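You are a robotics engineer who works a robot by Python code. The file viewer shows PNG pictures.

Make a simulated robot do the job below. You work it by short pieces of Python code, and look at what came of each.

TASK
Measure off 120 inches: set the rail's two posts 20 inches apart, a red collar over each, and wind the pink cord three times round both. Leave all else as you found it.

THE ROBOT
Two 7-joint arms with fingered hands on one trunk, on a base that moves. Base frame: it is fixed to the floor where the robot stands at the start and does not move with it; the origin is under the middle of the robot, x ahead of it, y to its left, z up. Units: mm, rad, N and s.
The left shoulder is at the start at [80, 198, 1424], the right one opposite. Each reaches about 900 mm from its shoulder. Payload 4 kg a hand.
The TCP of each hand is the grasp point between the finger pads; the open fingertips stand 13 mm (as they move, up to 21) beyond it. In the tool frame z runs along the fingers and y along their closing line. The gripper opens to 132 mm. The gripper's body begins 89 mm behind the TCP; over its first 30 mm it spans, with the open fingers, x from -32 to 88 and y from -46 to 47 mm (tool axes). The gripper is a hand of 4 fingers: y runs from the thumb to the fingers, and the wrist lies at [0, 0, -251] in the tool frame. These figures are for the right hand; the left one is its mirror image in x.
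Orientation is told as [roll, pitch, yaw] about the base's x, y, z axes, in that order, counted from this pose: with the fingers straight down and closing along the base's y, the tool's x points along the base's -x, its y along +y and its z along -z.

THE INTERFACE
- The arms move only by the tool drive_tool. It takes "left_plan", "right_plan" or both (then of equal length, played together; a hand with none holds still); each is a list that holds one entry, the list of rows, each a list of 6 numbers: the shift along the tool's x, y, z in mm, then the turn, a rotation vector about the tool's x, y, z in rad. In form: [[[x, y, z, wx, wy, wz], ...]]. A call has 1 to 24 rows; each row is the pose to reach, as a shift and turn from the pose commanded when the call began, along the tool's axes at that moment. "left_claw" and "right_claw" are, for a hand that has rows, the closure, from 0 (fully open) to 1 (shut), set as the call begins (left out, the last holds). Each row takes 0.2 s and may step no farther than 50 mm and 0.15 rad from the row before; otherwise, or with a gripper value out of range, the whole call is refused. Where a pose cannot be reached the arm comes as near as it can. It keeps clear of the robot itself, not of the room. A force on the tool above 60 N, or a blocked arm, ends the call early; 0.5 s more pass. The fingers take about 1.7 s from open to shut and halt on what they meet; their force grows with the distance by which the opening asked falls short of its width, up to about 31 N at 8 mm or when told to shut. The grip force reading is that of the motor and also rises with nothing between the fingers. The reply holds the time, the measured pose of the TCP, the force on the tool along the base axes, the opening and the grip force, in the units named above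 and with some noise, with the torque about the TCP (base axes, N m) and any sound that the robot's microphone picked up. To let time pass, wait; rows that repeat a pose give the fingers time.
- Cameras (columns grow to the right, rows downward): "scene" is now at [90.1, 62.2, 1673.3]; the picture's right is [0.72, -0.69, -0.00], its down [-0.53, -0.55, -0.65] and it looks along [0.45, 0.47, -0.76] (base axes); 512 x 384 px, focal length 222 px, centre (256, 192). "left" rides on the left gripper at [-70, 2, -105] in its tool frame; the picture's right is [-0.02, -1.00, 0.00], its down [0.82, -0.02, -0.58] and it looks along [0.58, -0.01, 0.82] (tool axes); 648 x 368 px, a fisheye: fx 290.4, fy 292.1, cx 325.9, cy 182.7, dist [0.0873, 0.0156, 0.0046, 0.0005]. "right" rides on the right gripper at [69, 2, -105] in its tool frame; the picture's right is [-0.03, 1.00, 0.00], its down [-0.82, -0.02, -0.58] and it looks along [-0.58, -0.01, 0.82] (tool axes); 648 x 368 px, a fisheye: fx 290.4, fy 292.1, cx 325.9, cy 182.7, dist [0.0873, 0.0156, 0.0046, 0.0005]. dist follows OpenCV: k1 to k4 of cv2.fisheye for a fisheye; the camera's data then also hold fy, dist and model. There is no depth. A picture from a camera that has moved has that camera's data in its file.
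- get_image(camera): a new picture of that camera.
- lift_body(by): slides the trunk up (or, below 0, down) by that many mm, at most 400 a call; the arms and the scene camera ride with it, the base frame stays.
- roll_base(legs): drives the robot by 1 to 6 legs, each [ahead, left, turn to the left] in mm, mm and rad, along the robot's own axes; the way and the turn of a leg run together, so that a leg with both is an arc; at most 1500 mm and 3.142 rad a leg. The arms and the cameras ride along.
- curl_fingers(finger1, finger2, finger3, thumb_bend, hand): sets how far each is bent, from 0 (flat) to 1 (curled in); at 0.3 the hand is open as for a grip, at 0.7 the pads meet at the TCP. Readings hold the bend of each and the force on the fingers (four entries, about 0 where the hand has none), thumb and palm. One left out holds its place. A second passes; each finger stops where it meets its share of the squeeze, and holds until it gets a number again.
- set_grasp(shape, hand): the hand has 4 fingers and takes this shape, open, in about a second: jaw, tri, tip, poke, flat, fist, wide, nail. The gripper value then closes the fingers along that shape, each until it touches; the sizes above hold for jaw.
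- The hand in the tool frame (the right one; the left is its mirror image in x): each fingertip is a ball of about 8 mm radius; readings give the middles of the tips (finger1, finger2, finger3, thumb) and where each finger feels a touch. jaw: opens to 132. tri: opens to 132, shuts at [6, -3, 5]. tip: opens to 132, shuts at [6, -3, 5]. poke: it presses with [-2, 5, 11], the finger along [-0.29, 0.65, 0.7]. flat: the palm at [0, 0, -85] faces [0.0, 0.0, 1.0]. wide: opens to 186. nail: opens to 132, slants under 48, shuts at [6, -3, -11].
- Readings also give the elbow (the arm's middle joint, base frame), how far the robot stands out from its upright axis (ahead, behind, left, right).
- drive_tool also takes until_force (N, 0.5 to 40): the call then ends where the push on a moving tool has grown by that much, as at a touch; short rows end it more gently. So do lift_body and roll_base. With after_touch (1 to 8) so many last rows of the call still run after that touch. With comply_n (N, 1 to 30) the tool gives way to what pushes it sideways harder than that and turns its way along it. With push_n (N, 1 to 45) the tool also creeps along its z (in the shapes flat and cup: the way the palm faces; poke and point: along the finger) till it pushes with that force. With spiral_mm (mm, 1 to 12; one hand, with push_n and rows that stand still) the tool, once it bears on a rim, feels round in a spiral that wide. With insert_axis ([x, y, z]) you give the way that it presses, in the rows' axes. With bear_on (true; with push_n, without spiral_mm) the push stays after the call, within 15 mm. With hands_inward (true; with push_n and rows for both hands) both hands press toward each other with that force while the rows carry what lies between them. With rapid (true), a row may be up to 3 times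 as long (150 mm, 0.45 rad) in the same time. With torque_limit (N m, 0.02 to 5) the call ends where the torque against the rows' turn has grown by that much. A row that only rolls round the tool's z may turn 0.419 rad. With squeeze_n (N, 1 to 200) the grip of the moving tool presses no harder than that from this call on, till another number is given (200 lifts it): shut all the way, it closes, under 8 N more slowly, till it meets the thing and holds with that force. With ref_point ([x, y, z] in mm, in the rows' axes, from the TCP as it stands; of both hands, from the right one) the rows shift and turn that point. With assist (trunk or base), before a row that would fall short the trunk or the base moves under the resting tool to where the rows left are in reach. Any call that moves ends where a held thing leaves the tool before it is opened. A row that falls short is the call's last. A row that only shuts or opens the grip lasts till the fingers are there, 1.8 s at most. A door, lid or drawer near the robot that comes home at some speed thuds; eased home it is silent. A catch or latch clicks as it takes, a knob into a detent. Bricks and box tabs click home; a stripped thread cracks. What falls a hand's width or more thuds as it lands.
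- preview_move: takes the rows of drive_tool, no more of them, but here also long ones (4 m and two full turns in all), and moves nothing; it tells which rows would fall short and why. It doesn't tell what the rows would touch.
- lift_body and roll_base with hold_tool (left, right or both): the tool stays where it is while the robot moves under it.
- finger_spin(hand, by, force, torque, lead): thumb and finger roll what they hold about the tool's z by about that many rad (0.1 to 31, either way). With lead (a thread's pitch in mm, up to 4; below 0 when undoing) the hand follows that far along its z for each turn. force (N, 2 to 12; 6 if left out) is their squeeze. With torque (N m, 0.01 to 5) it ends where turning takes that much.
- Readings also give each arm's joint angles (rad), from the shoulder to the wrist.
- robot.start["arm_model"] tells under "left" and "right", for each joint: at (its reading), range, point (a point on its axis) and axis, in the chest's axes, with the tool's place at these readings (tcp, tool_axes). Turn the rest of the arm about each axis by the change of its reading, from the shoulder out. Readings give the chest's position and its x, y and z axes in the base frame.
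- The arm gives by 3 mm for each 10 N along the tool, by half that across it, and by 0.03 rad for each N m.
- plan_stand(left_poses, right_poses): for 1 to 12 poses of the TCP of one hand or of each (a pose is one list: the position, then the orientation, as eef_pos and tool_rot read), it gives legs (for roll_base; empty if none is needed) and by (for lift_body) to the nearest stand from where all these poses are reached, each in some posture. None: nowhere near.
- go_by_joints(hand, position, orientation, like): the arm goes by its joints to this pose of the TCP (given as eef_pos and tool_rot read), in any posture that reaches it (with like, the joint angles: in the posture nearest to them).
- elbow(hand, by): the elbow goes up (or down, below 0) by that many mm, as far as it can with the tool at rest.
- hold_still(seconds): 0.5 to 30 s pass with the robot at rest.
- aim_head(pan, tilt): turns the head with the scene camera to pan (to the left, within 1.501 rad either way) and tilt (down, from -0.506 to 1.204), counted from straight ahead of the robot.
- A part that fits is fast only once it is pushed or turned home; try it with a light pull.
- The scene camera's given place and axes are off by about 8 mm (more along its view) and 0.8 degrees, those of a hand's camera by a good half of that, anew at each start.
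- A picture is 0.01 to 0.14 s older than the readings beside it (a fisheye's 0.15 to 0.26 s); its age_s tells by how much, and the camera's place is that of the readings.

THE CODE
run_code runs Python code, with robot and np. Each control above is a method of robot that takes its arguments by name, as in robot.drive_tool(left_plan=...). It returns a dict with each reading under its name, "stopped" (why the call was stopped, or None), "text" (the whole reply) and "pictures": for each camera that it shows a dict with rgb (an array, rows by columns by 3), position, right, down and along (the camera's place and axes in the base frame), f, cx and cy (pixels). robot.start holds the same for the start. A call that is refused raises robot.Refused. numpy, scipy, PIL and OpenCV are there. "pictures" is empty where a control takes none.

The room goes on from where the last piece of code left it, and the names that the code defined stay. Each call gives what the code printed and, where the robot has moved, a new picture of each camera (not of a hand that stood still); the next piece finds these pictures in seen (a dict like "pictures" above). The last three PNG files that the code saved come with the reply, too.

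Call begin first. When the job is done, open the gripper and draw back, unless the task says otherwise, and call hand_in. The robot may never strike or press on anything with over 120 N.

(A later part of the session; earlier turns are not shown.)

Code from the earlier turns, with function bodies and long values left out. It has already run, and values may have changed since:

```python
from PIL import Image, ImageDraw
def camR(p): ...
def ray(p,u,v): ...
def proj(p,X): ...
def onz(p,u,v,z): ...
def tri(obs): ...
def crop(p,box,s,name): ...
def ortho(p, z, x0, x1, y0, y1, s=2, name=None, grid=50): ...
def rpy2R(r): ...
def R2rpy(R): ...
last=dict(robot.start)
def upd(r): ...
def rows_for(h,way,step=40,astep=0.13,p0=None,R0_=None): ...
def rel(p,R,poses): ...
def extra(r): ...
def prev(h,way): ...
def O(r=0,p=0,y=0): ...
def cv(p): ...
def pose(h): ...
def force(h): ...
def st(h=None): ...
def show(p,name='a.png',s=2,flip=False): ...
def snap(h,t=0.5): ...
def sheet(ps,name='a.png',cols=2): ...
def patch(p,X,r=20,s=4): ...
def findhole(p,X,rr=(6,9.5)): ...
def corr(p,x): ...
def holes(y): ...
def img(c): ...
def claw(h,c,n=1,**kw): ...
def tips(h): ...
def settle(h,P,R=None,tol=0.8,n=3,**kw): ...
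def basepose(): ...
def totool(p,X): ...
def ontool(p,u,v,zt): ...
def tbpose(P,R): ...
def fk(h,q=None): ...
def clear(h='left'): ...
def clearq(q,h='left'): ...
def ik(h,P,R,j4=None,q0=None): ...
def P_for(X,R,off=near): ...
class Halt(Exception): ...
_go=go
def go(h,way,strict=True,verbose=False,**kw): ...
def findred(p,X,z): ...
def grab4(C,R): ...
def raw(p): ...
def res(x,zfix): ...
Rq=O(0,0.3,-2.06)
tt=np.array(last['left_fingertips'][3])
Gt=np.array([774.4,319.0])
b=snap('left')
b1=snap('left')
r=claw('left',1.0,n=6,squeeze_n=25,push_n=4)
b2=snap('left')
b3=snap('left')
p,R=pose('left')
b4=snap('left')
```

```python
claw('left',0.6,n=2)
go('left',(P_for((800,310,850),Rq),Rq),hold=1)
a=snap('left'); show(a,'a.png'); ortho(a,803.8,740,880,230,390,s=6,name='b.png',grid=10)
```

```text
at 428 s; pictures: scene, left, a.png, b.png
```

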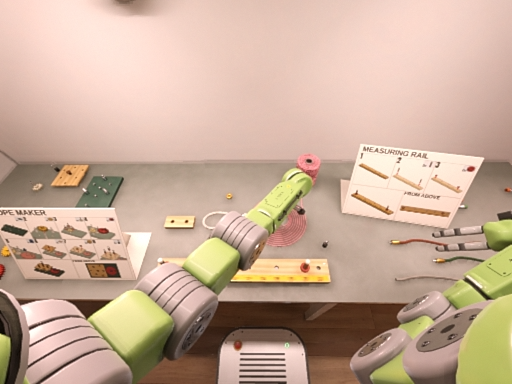

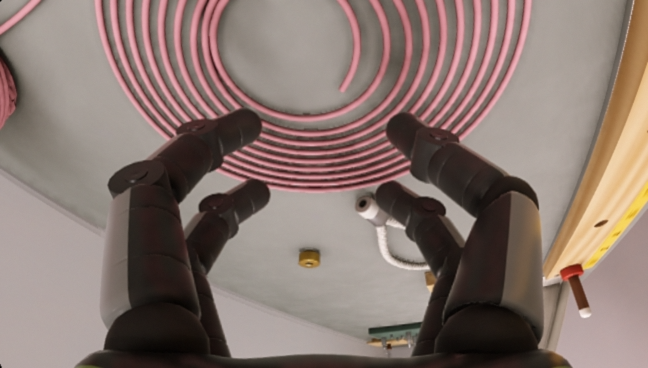

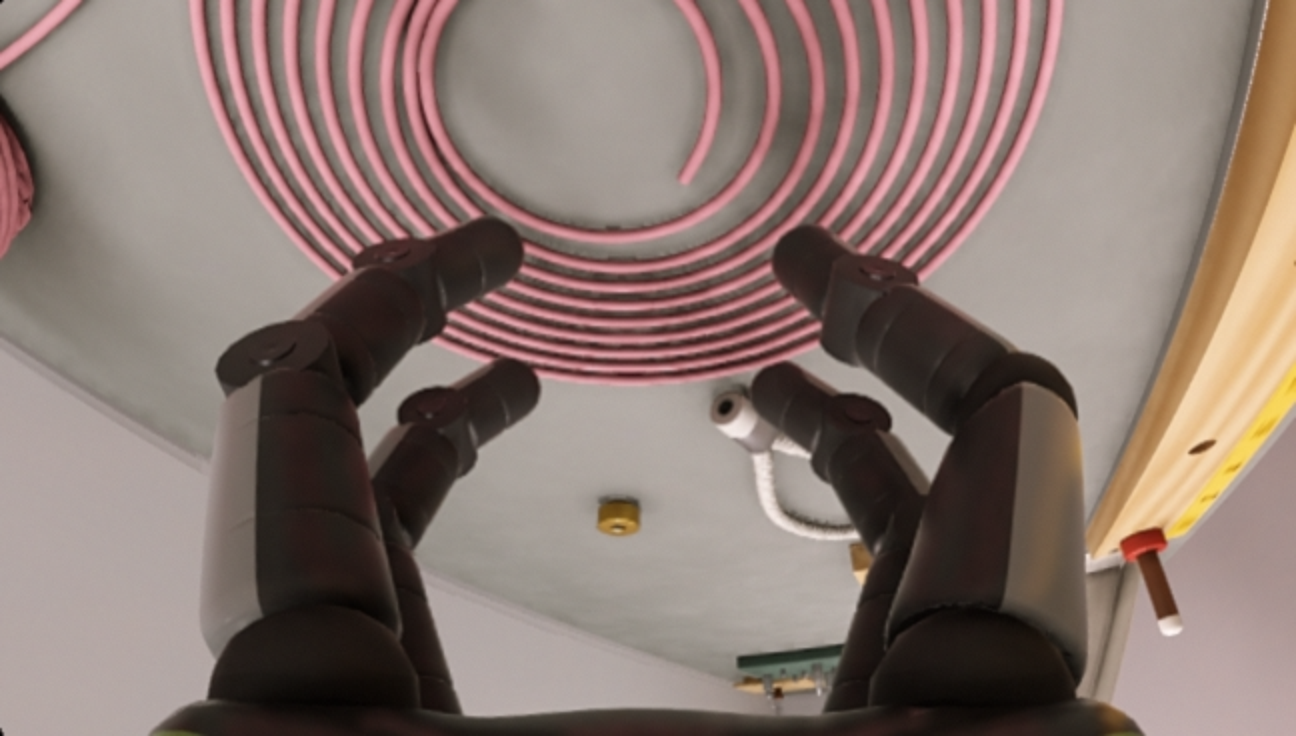

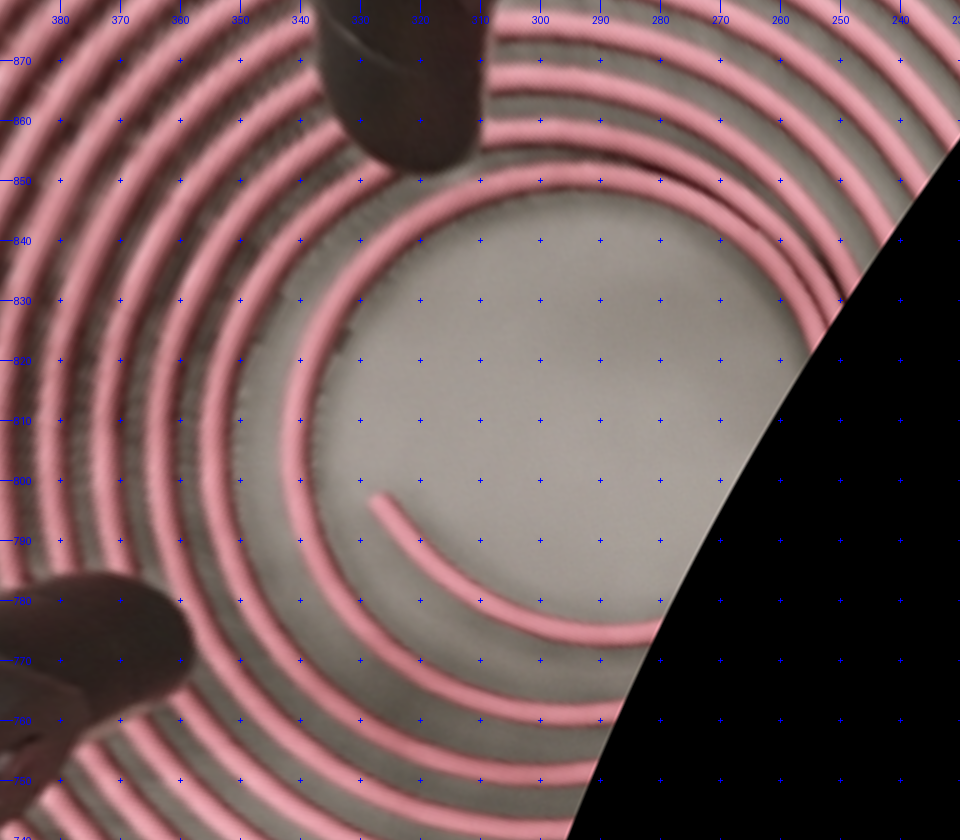

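```python
def tryp(Gt,R,press=12,sq=15,op=0.88,lift=40):
    claw('left',op,n=2,squeeze_n=sq); tt=np.array([-18,last['left_fingertips'][3][1],5])
    go('left',(P_for((Gt[0],Gt[1],824),R,tt),R),step=10,hold=2)
    settle('left',P_for((Gt[0],Gt[1],819),R,tt),R,n=2,tol=1.2); print('pre',tips('left')[[0,3]])
    p,_=pose('left')
    r=_go('left',(p+[0,0,-20],None),step=1.5,until_force=press,verbose=False); print('down',tips('left')[[0,3]],force('left'),last['left_finger forces'],last['left_fingertips'])
    b1=snap('left')
    r=claw('left',1.0,n=8,squeeze_n=sq); print('shut',tips('left')[[0,3]],force('left'),last['left_finger forces'],last['left_fingertips'],last['left_grasp_force'])
    b2=snap('left')
    p,_=pose('left')
    go('left',(p+[0,0,10],None),step=2); b3=snap('left')
    go('left',(p+[0,-10,lift],None),step=6,strict=False); st('left'); print(last['left_fingertips'])
    b4=snap('left'); sheet([b1,b2,b3,b4]); return b4
b4=tryp((775.3,315.5),Rq)
```

```text
pre [[801.161 302.658 818.824]
 [774.243 317.426 819.362]]
left T pos [800.2 320.8 821.5] rot [-0.001  0.297 -2.065] F [0.6 0.3 3.7] w 14.4 gf 0.1 ff [0.5, 0.1, 0.1, 0.1, 3.6, 0.0]
STOPPED stopped in row 13 (left hand): the force on the tool changed by as much as was asked; the commanded pose now lies on the row's line, as far along as the tool got
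  err 13.2 mm 0.007 rad ["left joints allow a turn about the tool's z of: [3.491, -2.269]", 'stops so far: 2', "stopped in row 13 (left hand): the force on the tool changed by as much as was asked; the commanded pose now lies on the row's line, as far along as the tool got"]
down [[805.976 299.58  810.746]
 [778.196 314.01  809.902]] [0.564 0.304 3.7  ] [0.5, 0.1, 0.1, 0.1, 3.6, 0.0] [[-18.4, 15.2, 5.6], [18.0, 16.3, 5.5], [18.1, -16.3, 4.3], [-19.1, -16.1, 6.3]]
shut [[796.834 305.283 811.2  ]
 [788.723 309.824 810.152]] [ 1.798 -0.734  5.6  ] [0.0, 0.0, 0.1, 0.0, 0.1, 0.0] [[-18.0, 6.0, 5.2], [18.0, 5.4, 7.0], [18.0, -5.2, 6.9], [-18.1, -3.3, 6.2]] 14.5
left T pos [801.  312.4 860.6] rot [ 0.002  0.298 -2.06 ] F [ 0.   0.2 -0.2] w 0.0 gf 14.2 ff [0.1, 0.0, 0.0, 0.1, 0.1, 0.1]
[[-17.5, 6.0, 6.1], [18.1, 5.0, 6.3], [18.8, -4.9, 6.6], [-18.3, -4.0, 5.0]]
at 444 s; pictures: scene, left, a.png
```

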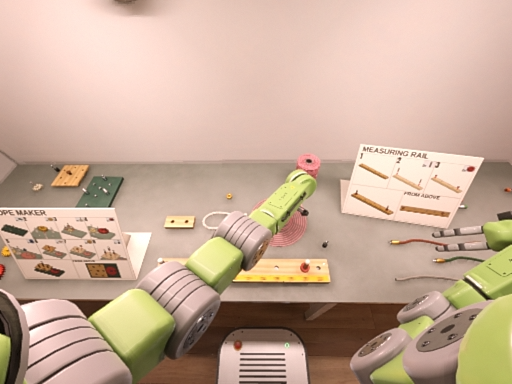

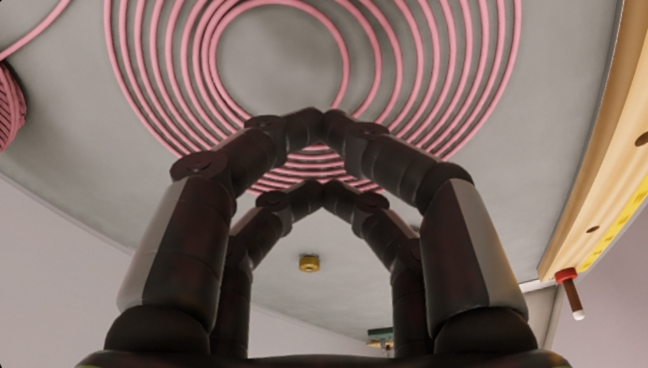

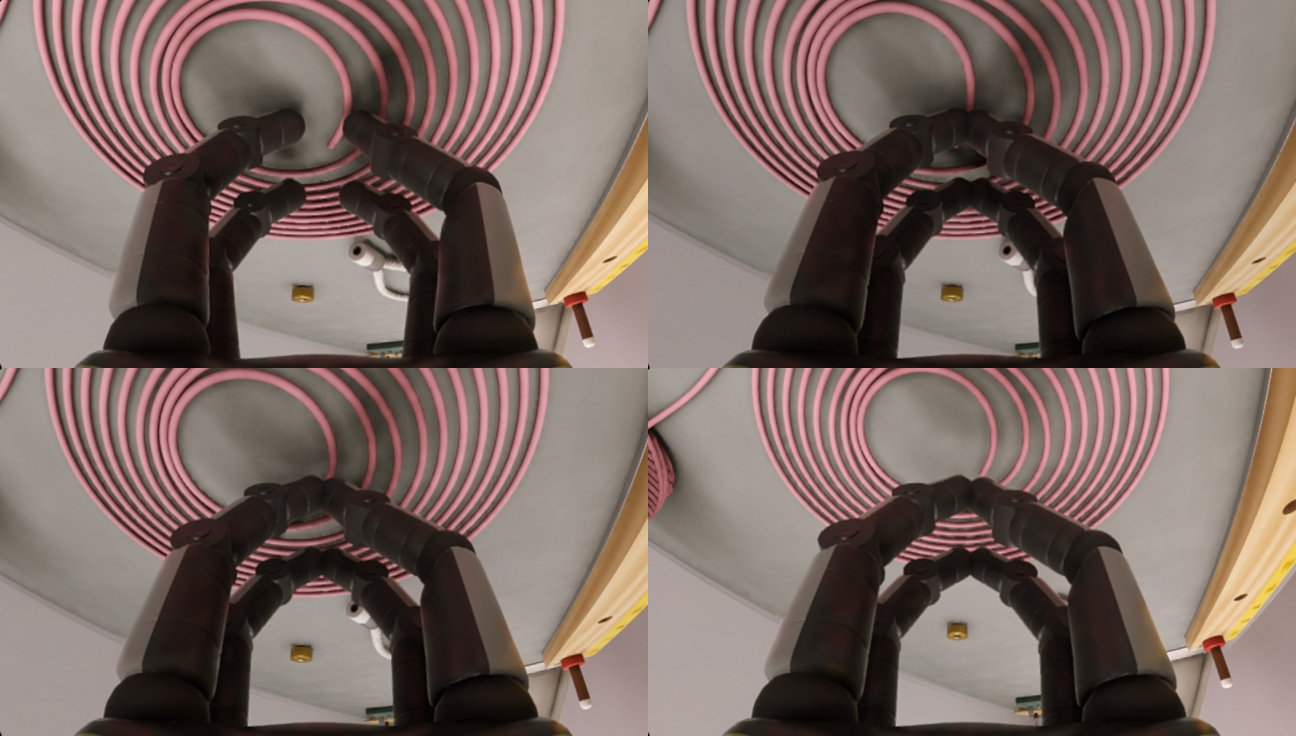

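```python
def lookend(name='b.png'):
    claw('left',0.6,n=2)
    go('left',(P_for((800,305,850),Rq),Rq),hold=1)
    a=snap('left'); ortho(a,803.8,740,880,230,390,s=6,name=name,grid=10); return a
a=lookend()
```

```text
at 448 s; pictures: scene, left, b.png
```

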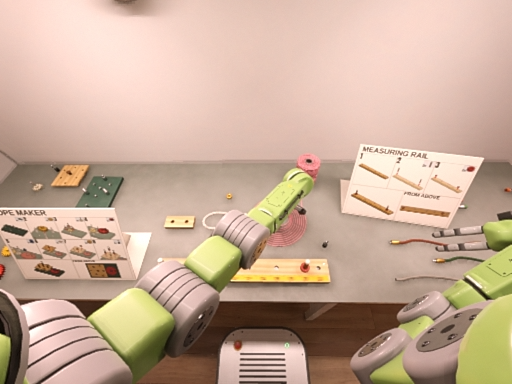

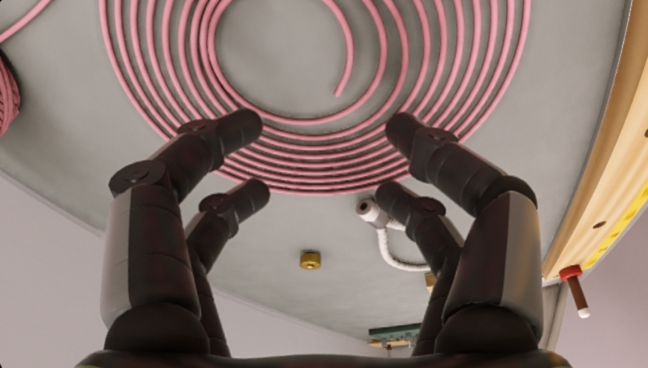

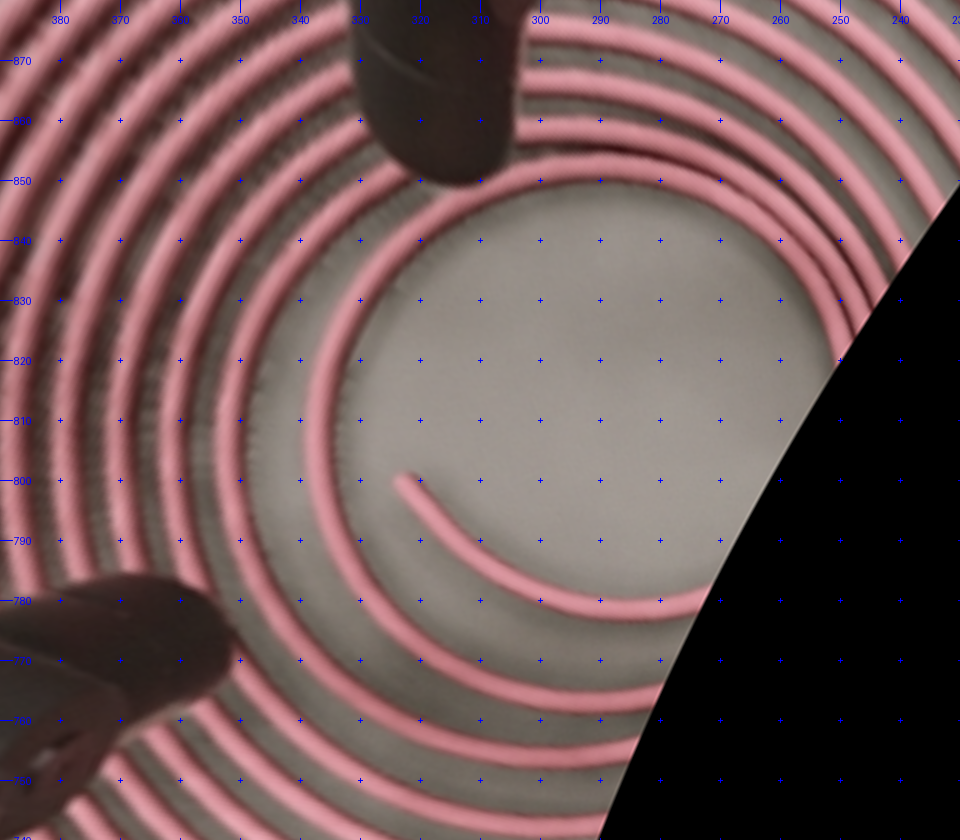

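```python
def quiet(h,way,**kw):
    poses=rows_for(h,[way] if isinstance(way,tuple) else way,kw.pop('step',40),kw.pop('astep',0.13)); poses+=[poses[-1]]*kw.pop('hold',0)
    c=kw.pop('claw',None); r=None
    while poses:
        ch,poses=poses[:24],poses[24:]; p,R=pose(h); a={h+'_plan':[rel(p,R,ch)]}
        if c is not None: a[h+'_claw']=c
        r=upd(robot.drive_tool(**a,**kw))
        if r['stopped'] or 'out of reach' in r['text']: break
    return r
def rep(tag,h='left'):
    print(tag,'tipz',tips(h)[[0,3],2].round(1),'y',np.array(last[h+'_fingertips'])[[0,3],1],'F',force(h).round(1),'ff',last[h+'_finger forces'],'gf',last[h+'_grasp_force'],'w',last[h+'_grip_width'])
def down(C,R,op=0.93):
    claw('left',op,n=2)
    go('left',(P_for((C[0],C[1],824),R),R),step=10,hold=2)
    settle('left',P_for((C[0],C[1],818),R),R,n=2,tol=1.2)
    quiet('left',(P_for((C[0],C[1],803),R),R),step=1.5,until_force=3); rep('down')
down((785,303.5),Rq)
p,_=pose('left'); quiet('left',(p+[0,0,-1],None),hold=2); rep('press')
b1=snap('left')
for i in range(3):
    claw('left',1.0,n=3,squeeze_n=4); rep('shut')
b2=snap('left')
p,_=pose('left'); quiet('left',(p+[0,0,8],None),step=2); rep('up'); b3=snap('left')
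quiet('left',(p+[0,0,25],None),step=4); rep('up'); b4=snap('left'); sheet([b1,b2,b3,b4])
```

```text
down tipz [810.  810.3] y [ 12.1 -11.6] F [-0.  -0.2  1. ] ff [0.8, 0.0, 0.1, 0.0, 0.4, 0.0] gf 0.0 w 10.4
press tipz [810.2 809.8] y [ 12.1 -12.8] F [1.9 0.3 2.8] ff [2.6, 0.0, 0.0, 0.1, 0.4, 0.0] gf 0.0 w 9.3
shut tipz [809.9 811.5] y [ 7.1 -4.5] F [ 1.1 -1.2  4.4] ff [9.2, 0.1, 0.0, 0.0, 0.0, 0.1] gf 4.1 w 0.0
shut tipz [811.  810.6] y [ 7.2 -4.6] F [ 2.  -0.1  4.7] ff [0.0, 0.0, 0.0, 0.0, 0.0, 0.0] gf 4.6 w 0.0
shut tipz [811.  810.6] y [ 7.2 -4.6] F [ 1.1 -1.   4.7] ff [0.0, 0.1, 0.0, 0.0, 0.0, 0.0] gf 3.6 w 0.0
up tipz [815.7 815.3] y [ 7.2 -4.6] F [0.3 0.4 0.2] ff [0.0, 0.1, 0.0, 0.0, 0.0, 0.0] gf 3.3 w 0.0
up tipz [836.5 836.1] y [ 7.2 -4.6] F [-1.2 -0.8 -0.2] ff [0.0, 0.1, 0.0, 0.0, 0.1, 0.0] gf 4.2 w 0.0
at 466 s; pictures: scene, left, a.png
```

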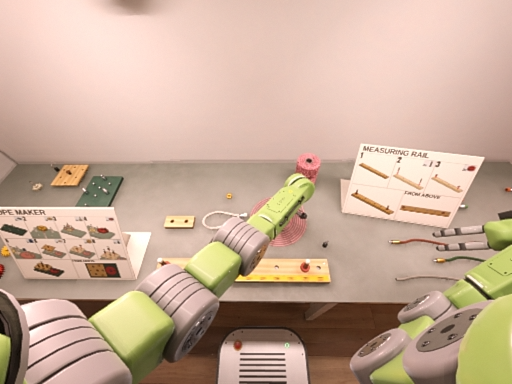

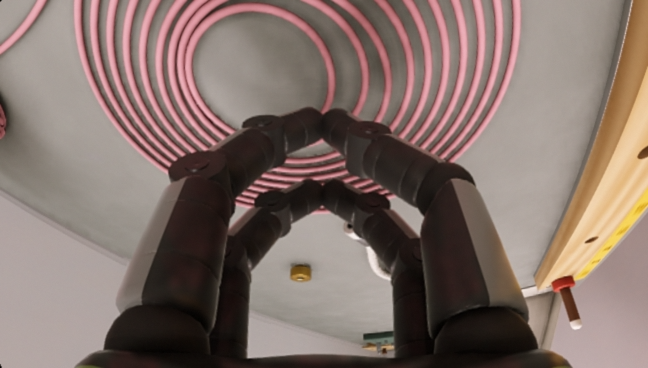

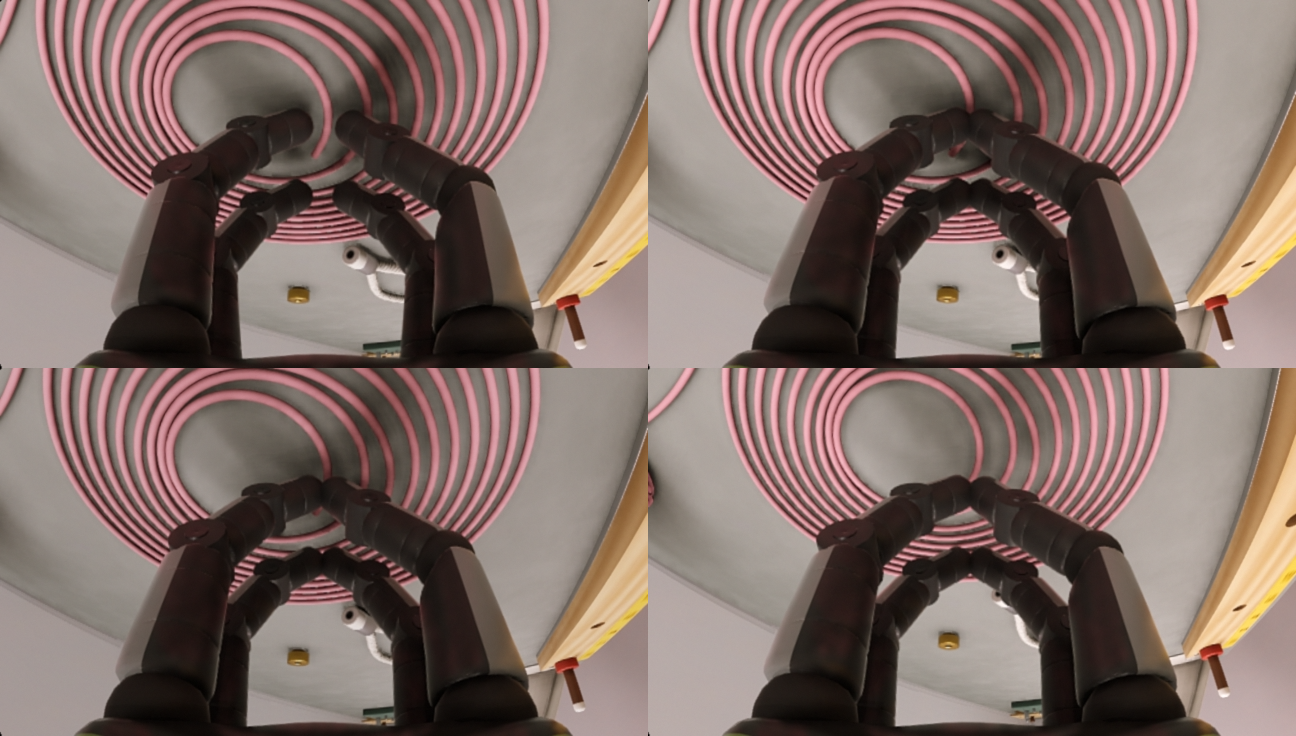

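```python
a=lookend()
down((785,303.5),Rq)
p,_=pose('left')
for i in range(4):
    quiet('left',(pose('left')[0]+[0,0,-2],None),hold=2); rep('press')
    if force('left')[2]>20: break
b1=snap('left')
for i in range(2):
    claw('left',1.0,n=3,squeeze_n=22); rep('shut')
b2=snap('left')
claw('left',1.0,n=2,squeeze_n=8); rep('ease')
p,_=pose('left'); quiet('left',(p+[0,0,15],None),step=3); rep('up'); b3=snap('left')
quiet('left',(pose('left')[0]+[0,0,20],None),step=4); rep('up'); b4=snap('left'); sheet([b1,b2,b3,b4])
```

```text
down tipz [811.1 810.5] y [ 13.  -12.2] F [-0.3 -0.5  1.3] ff [0.1, 0.0, 0.0, 0.0, 1.7, 0.0] gf 0.1 w 9.2
press tipz [810.8 810.8] y [ 12.2 -12.3] F [-0.2 -0.2  5.1] ff [2.2, 0.0, 0.1, 0.1, 2.8, 0.0] gf 0.1 w 9.3
press tipz [810.8 810.8] y [ 12.2 -12.3] F [0.1 1.3 8.8] ff [2.3, 0.0, 0.1, 0.0, 7.0, 0.1] gf 0.1 w 9.2
press tipz [810.3 810.4] y [ 12.2 -12.3] F [-0.1  0.8 12.6] ff [6.2, 0.2, 0.0, 0.0, 6.2, 0.1] gf 0.0 w 9.4
press tipz [810.3 810.3] y [ 12.2 -12.5] F [-0.9  4.3 17.6] ff [4.2, 0.0, 0.1, 0.1, 12.4, 0.1] gf 0.0 w 9.5
shut tipz [810.9 810.9] y [ 2.6 -6.4] F [-6.2  3.2 16.8] ff [0.0, 0.0, 0.0, 0.0, 29.2, 0.0] gf 22.2 w 0.0
shut tipz [810.7 810.7] y [ 2.6 -6.4] F [-4.9  3.4 15.6] ff [0.1, 0.0, 0.0, 0.0, 0.0, 0.0] gf 22.1 w 0.0
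ease tipz [811.2 810.2] y [ 2.6 -6.4] F [-4.4  2.7 16. ] ff [0.1, 0.0, 0.0, 0.0, 24.1, 0.0] gf 8.6 w 0.0
up tipz [819.  818.4] y [ 3.7 -5.7] F [-0.5  0.3 -0.6] ff [0.0, 0.1, 0.0, 0.1, 0.0, 0.0] gf 7.8 w 0.0
up tipz [838.3 837.7] y [ 3.7 -5.7] F [-0.4 -0.3 -0.1] ff [0.0, 0.1, 0.0, 0.1, 0.0, 0.0] gf 7.7 w 0.0
at 488 s; pictures: scene, b.png, a.png
```

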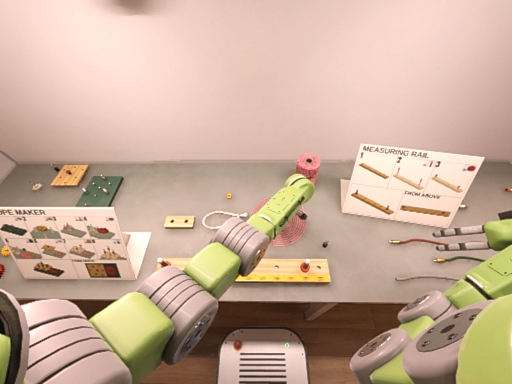

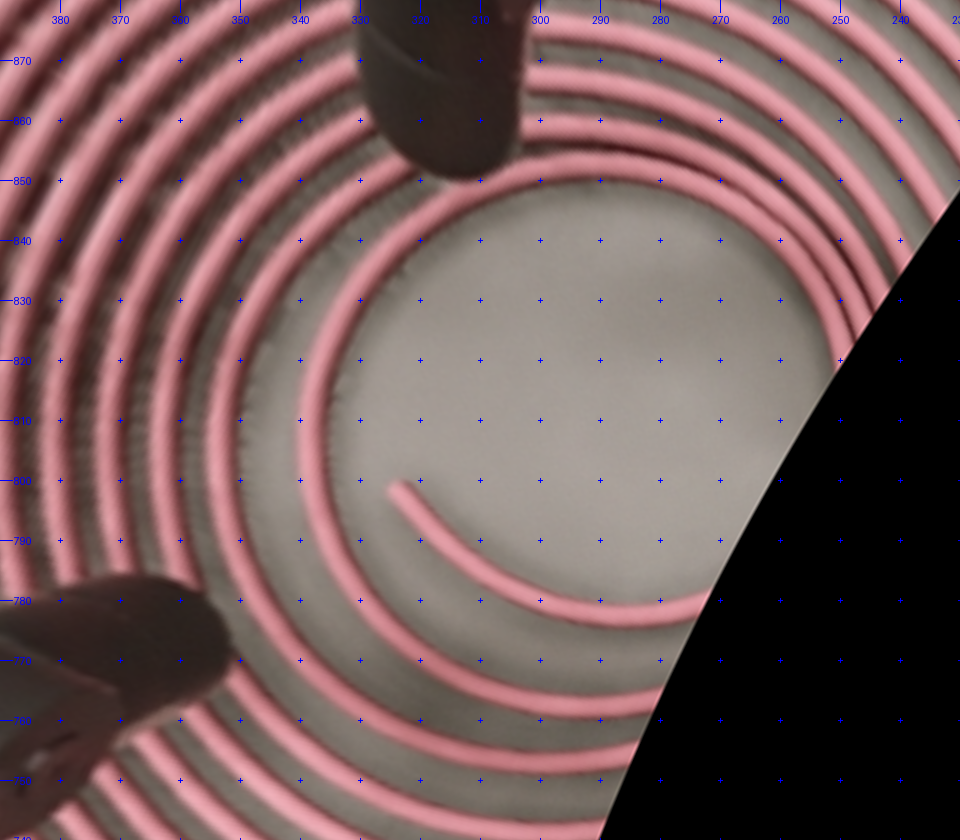

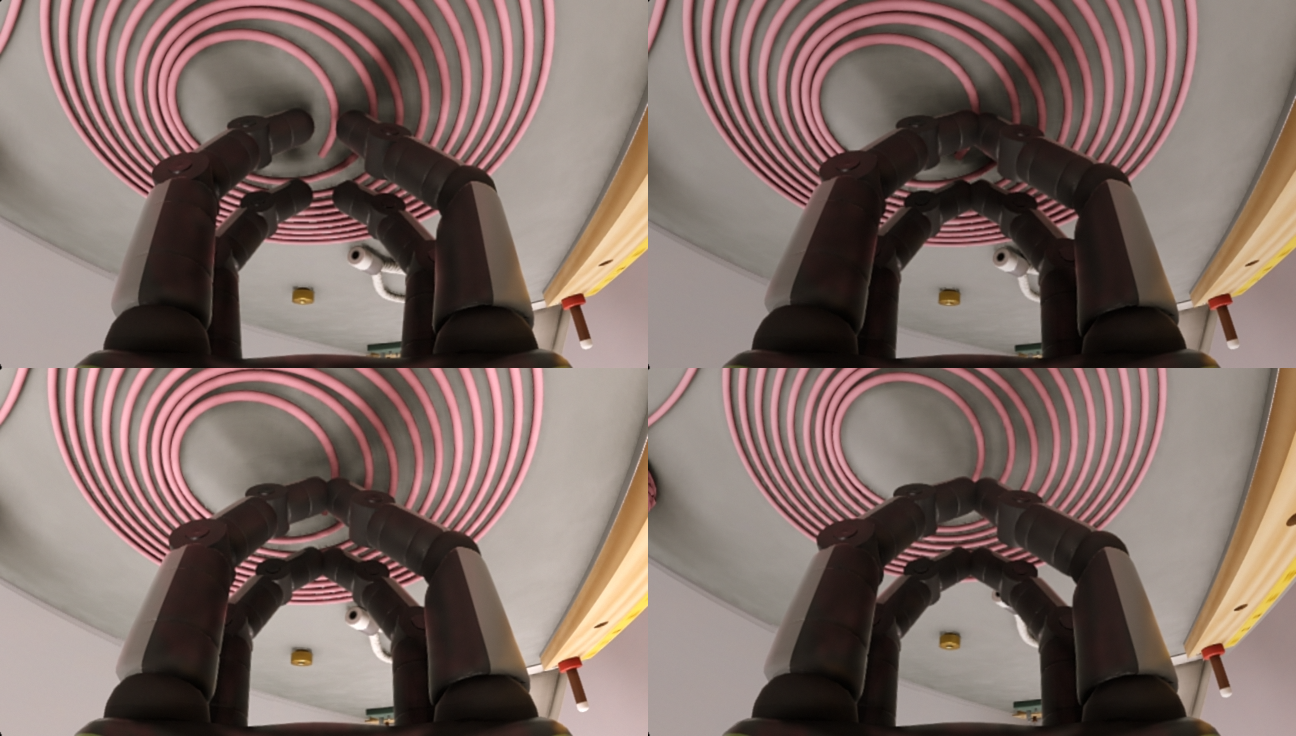

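```python
go('left',(P_for((790,303,860),Rq),Rq))
upd(robot.set_grasp(shape='nail',hand='left'))
Rn=O(0,0.17,-2.06); nn=np.array([-18,0,-11.])
claw('left',0.92,n=3,squeeze_n=5); print(last['left_fingertips'],last['left_grip_width'])
go('left',(P_for((785,303.5,830),Rn,nn),Rn),step=10,hold=2)
settle('left',P_for((785,303.5,819),Rn,nn),Rn,n=2,tol=1.2); rep('pre')
b0=snap('left'); crop(b0,(200,30,450,230),5,'a.png')
```

```text
[[-18.8, 12.4, -11.6], [17.8, 13.8, -11.5], [17.6, -12.8, -11.3], [-19.4, -13.8, -10.9]] 10.9
pre tipz [818.4 817.7] y [ 12.4 -13.8] F [-0.3  0.6 -0.2] ff [0.1, 0.0, 0.0, 0.0, 0.0, 0.1] gf 0.2 w 10.9
at 497 s; pictures: scene, left, a.png
```

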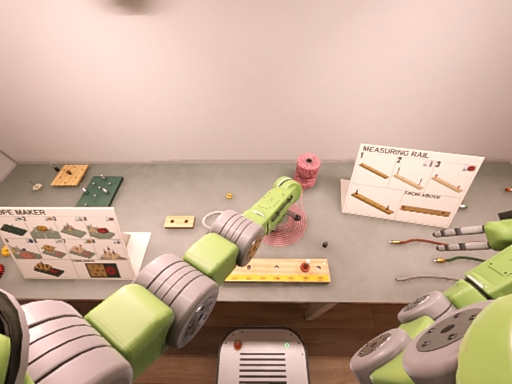

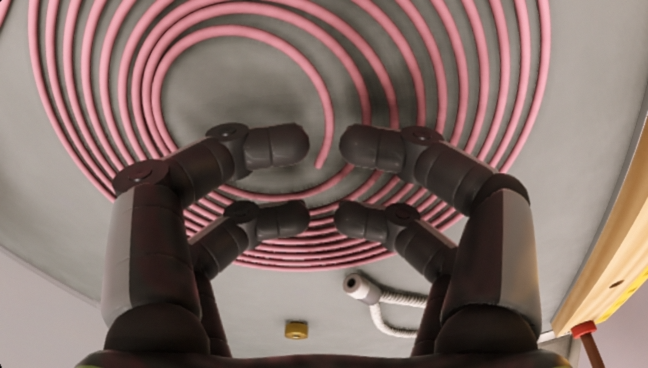

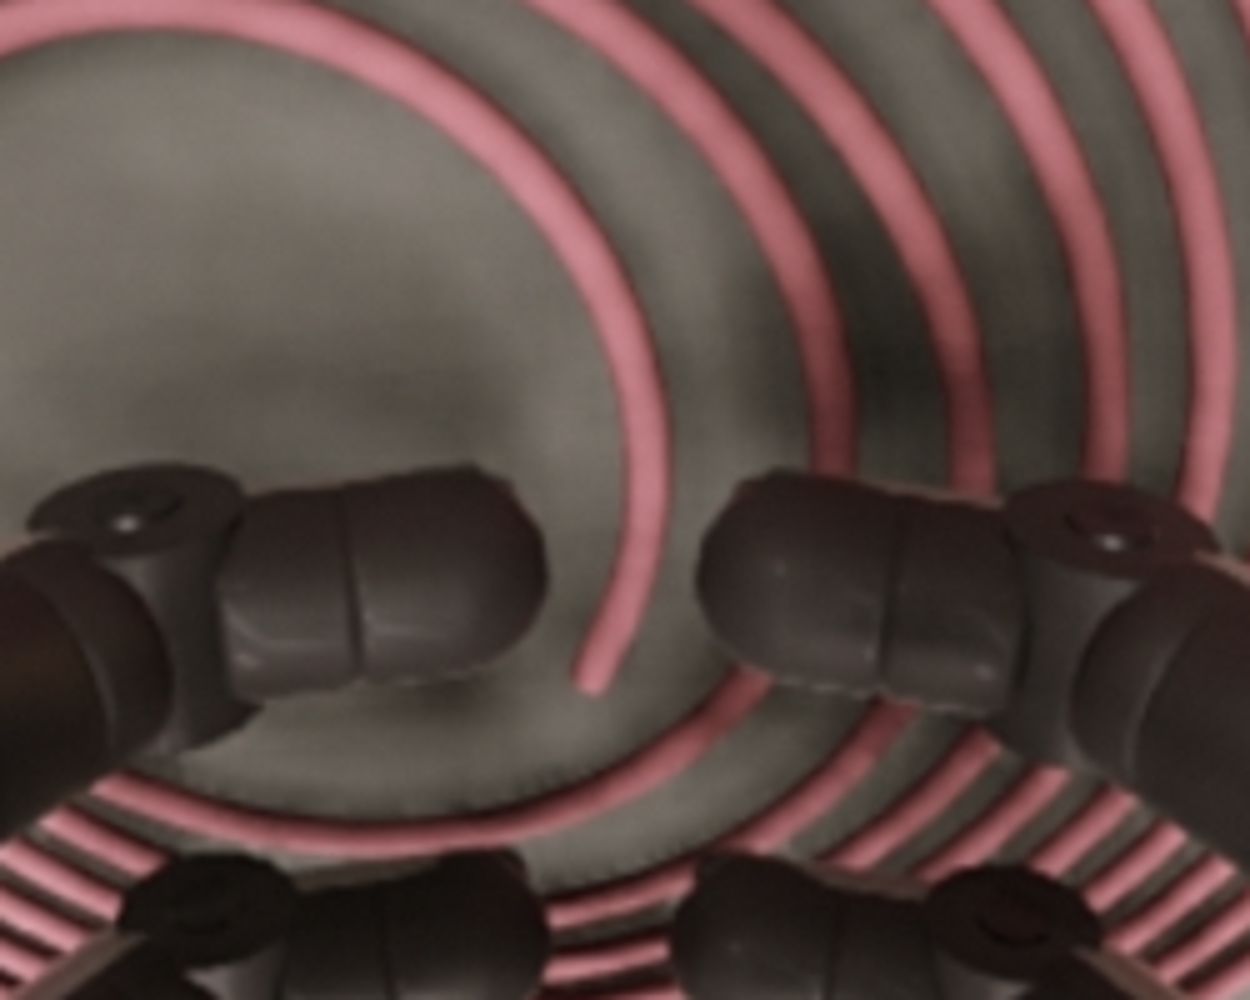

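```python
quiet('left',(P_for((787.5,302.2,803),Rn,nn),Rn),step=1.5,until_force=3); rep('down')
claw('left',0.92,n=4,push_n=3); rep('press')
b1=snap('left')
claw('left',1.0,n=4,push_n=3,squeeze_n=5); rep('shut')
claw('left',1.0,n=3); rep('shut')
b2=snap('left')
p,_=pose('left'); quiet('left',(p+[0,0,10],None),step=3); rep('up'); b3=snap('left')
quiet('left',(pose('left')[0]+[0,0,20],None),step=4); rep('up'); b4=snap('left')
sheet([np.array(Image.fromarray(x['rgb'][30:210,210:440]).resize((690,540),Image.BICUBIC)) for x in (b1,b2,b3,b4)])
```

```text
down tipz [809.8 808.7] y [ 12.4 -12.6] F [-0.2  0.1  2.1] ff [0.1, 0.0, 0.1, 0.0, 0.0, 0.0] gf 0.0 w 10.9
press tipz [808.5 808. ] y [ 12.4 -12.7] F [0.8 0.6 2. ] ff [0.1, 0.0, 0.0, 0.0, 0.0, 0.0] gf 0.1 w 10.7
shut tipz [808.6 808.3] y [ 4.9 -8.1] F [0.3 0.1 1.9] ff [0.0, 0.0, 0.1, 0.0, 0.0, 0.1] gf 4.6 w 0.0
shut tipz [808.6 808.3] y [ 4.9 -7.2] F [-0.4 -0.5  1.5] ff [0.1, 0.0, 0.0, 0.0, 0.0, 0.0] gf 5.2 w 0.0
up tipz [816.4 817.4] y [ 6.3 -7.2] F [ 0.3 -0.3  0.2] ff [0.0, 0.1, 0.0, 0.0, 0.0, 0.1] gf 3.0 w 0.0
up tipz [837.7 838.7] y [ 6.3 -7.2] F [ 0.   0.1 -0.7] ff [0.0, 0.0, 0.0, 0.0, 0.2, 0.0] gf 3.6 w 0.0
at 507 s; pictures: scene, left, a.png
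```

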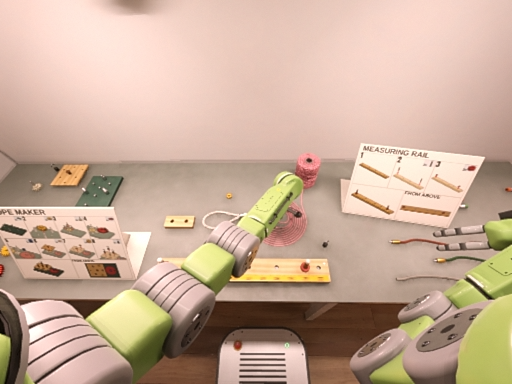

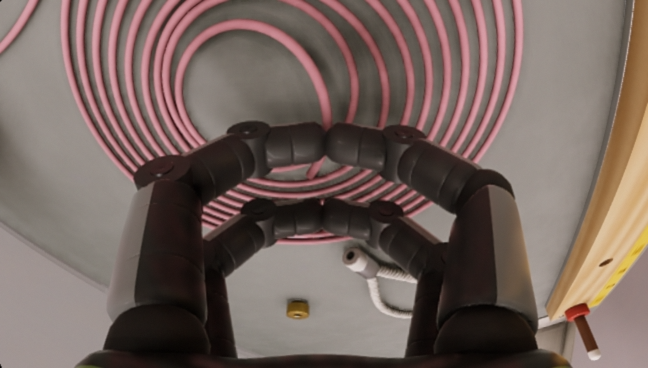

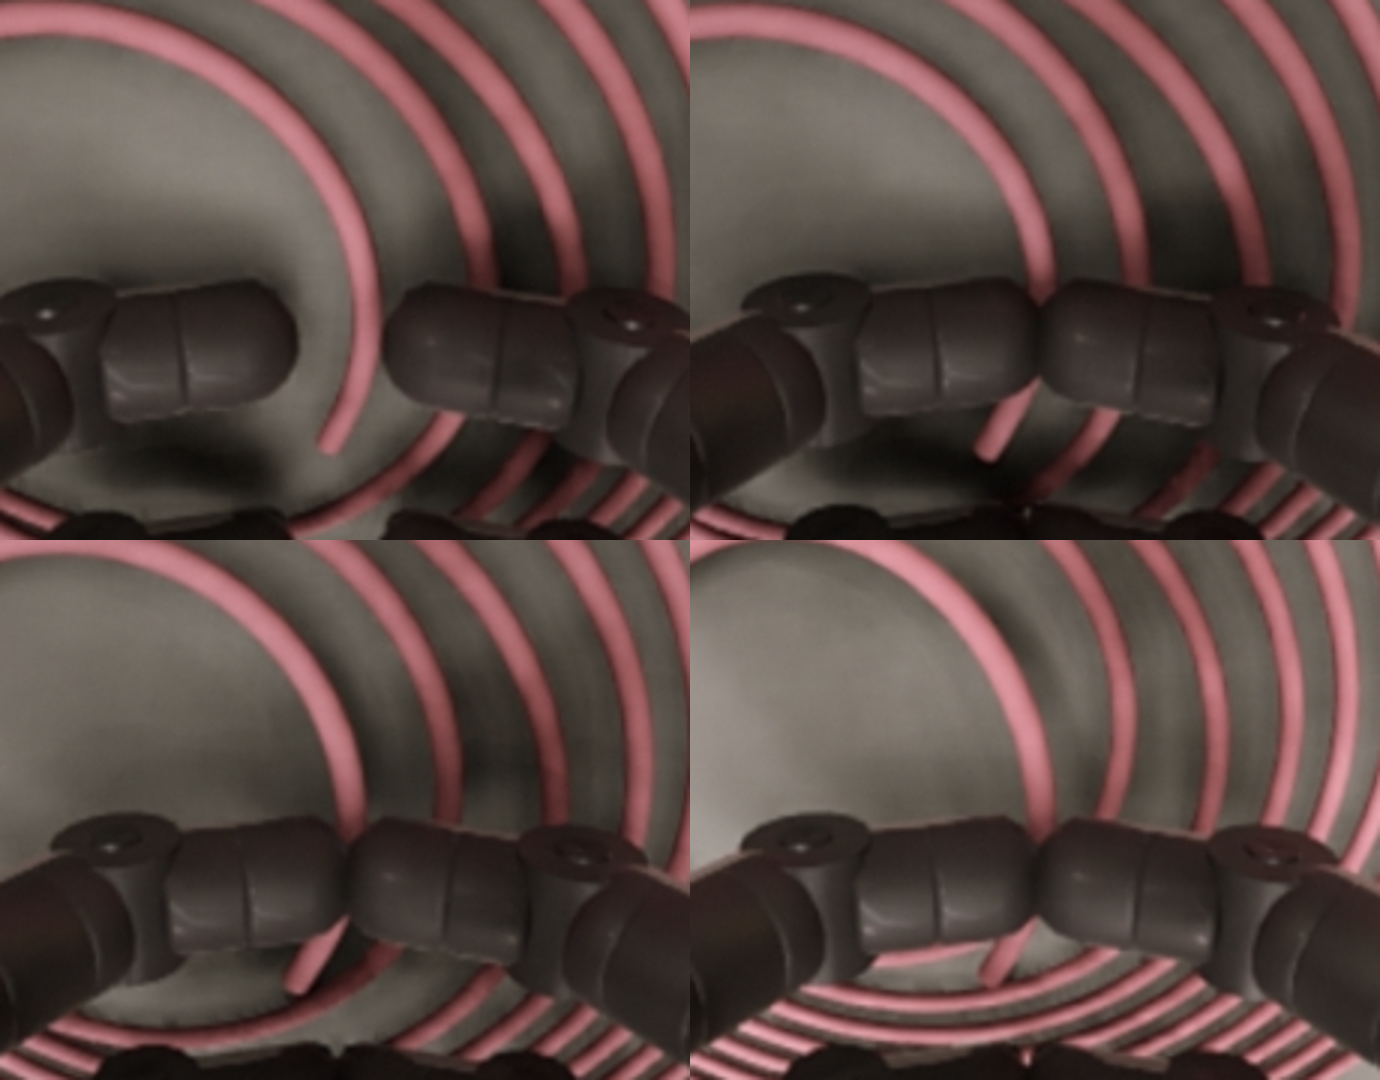

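```python
def zoom(x): return np.array(Image.fromarray(x['rgb'][30:210,210:440]).resize((690,540),Image.BICUBIC))
claw('left',1.0,n=4,squeeze_n=12); rep('sq12'); b1=snap('left')
claw('left',1.0,n=4,squeeze_n=22); rep('sq22'); b2=snap('left')
quiet('left',(P_for((800,300,900),Rn,nn),Rn),step=8); rep('up'); b3=snap('left')
sheet([zoom(x) for x in (b1,b2,b3)]); show(b3,'b.png')
```

```text
sq12 tipz [837.7 838.8] y [ 6.3 -7.2] F [ 0.6 -0.   1.2] ff [0.0, 0.0, 0.0, 0.0, 0.1, 0.0] gf 5.5 w 0.0
sq22 tipz [837.6 838.7] y [ 6.3 -7.2] F [-0.3 -0.3  0.1] ff [0.0, 0.1, 0.1, 0.1, 0.0, 0.0] gf 9.8 w 0.0
up tipz [898.1 899. ] y [ 6.3 -7.2] F [ 0.1 -0.6 -0.8] ff [0.0, 0.1, 0.1, 0.0, 0.0, 0.0] gf 9.8 w 0.0
at 512 s; pictures: scene, left, a.png, b.png
```

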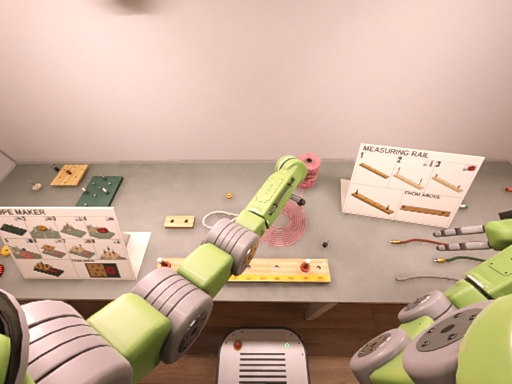

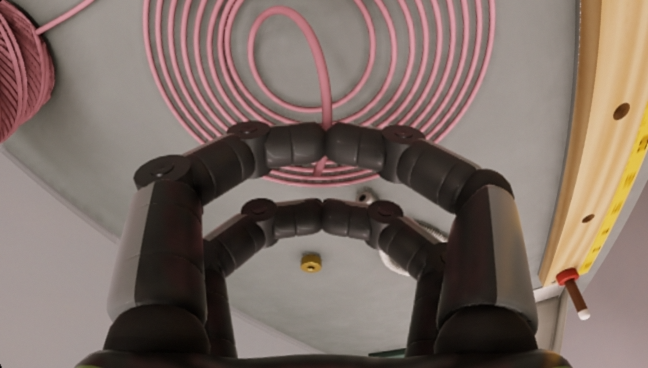

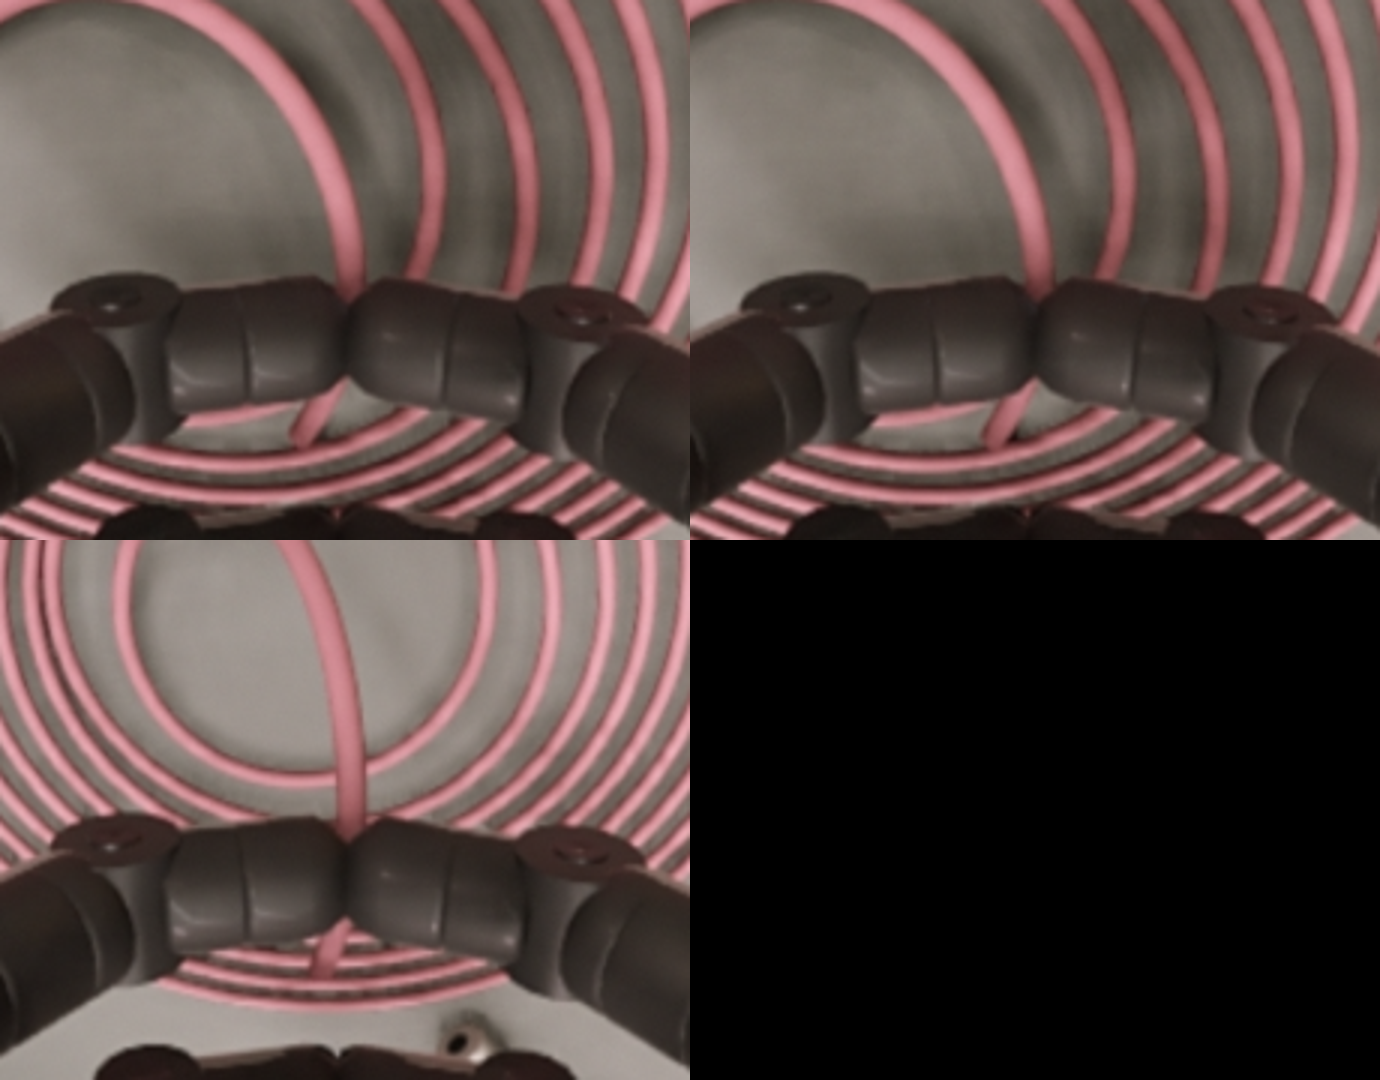

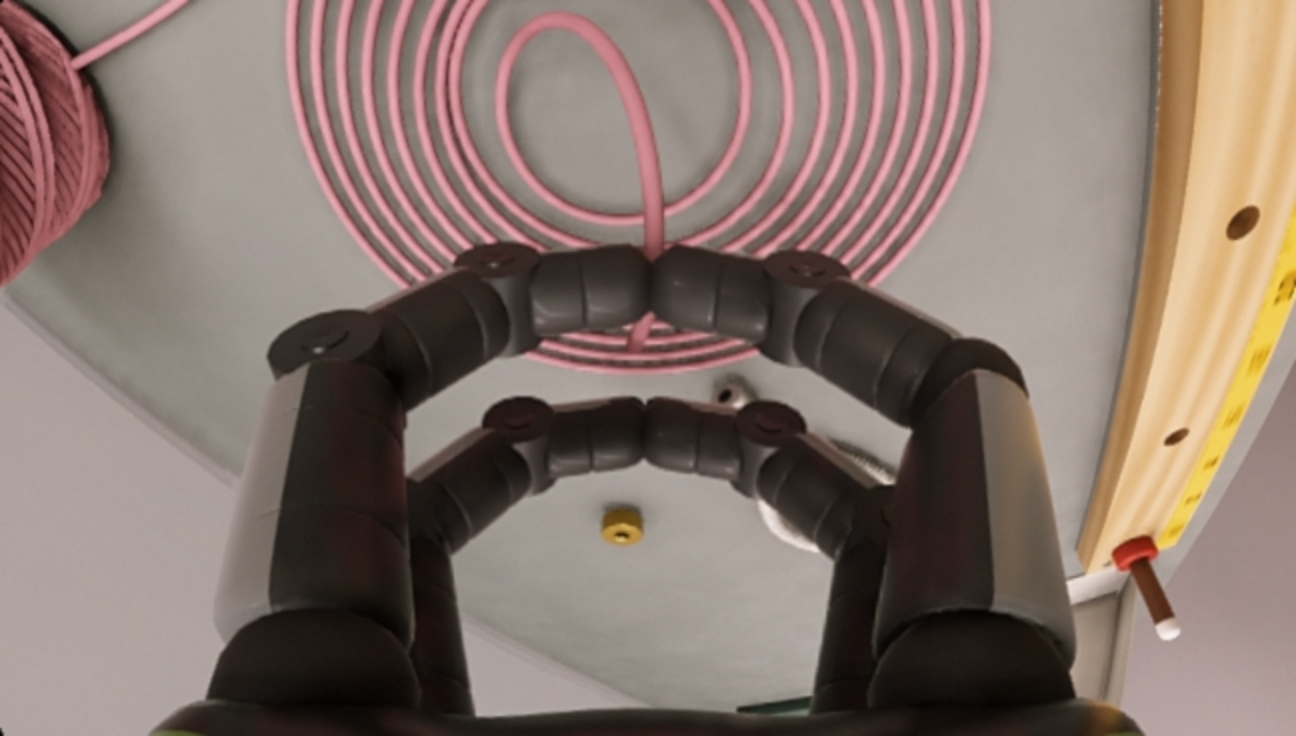

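```python
upd(robot.set_grasp(shape='wide',hand='right'))
way=[([640,-40,1000],O(0,-0.55,1.1))]
prev('right',way); go('right',way,verbose=True)
ims=[img('right')]
quiet('left',(P_for((805,295,980),Rn,nn),Rn),step=12); rep('up'); ims.append(snap('left')); ims.append(img('right'))
quiet('left',(P_for((805,295,1060),Rn,nn),Rn),step=12); rep('up'); ims.append(snap('left')); ims.append(img('right'))
sheet(ims)
```

```text
every row is in reach
right fingertips at the last pose, as now bent (base frame): [[533.0, 84.0, 1002.0], [542.0, 113.0, 1021.0], [736.0, 56.0, 1021.0], [727.0, 25.0, 1004.0]]
right T pos [640.6 -40.3 999.4] rot [ 0.002 -0.548  1.103] F [-0.4  0.2 -0.2] w 186.5 gf 0.2 ff [0.1, 0.0, 0.0, 0.0, 0.0, 0.0]
  err 0.9 mm 0.005 rad ["right joints allow a turn about the tool's z of: [4.363, -1.745]", 'stops so far: 2']
up tipz [977.8 978.7] y [ 6.3 -7.2] F [-0.1 -0.1  0. ] ff [0.0, 0.0, 0.0, 0.1, 0.1, 0.0] gf 9.6 w 0.0
up tipz [1058.2 1059.2] y [ 6.3 -7.2] F [-0.6 -0.1  1.2] ff [0.0, 0.0, 0.0, 0.0, 0.0, 0.1] gf 9.3 w 0.0
at 521 s; pictures: scene, right, left, a.png
```

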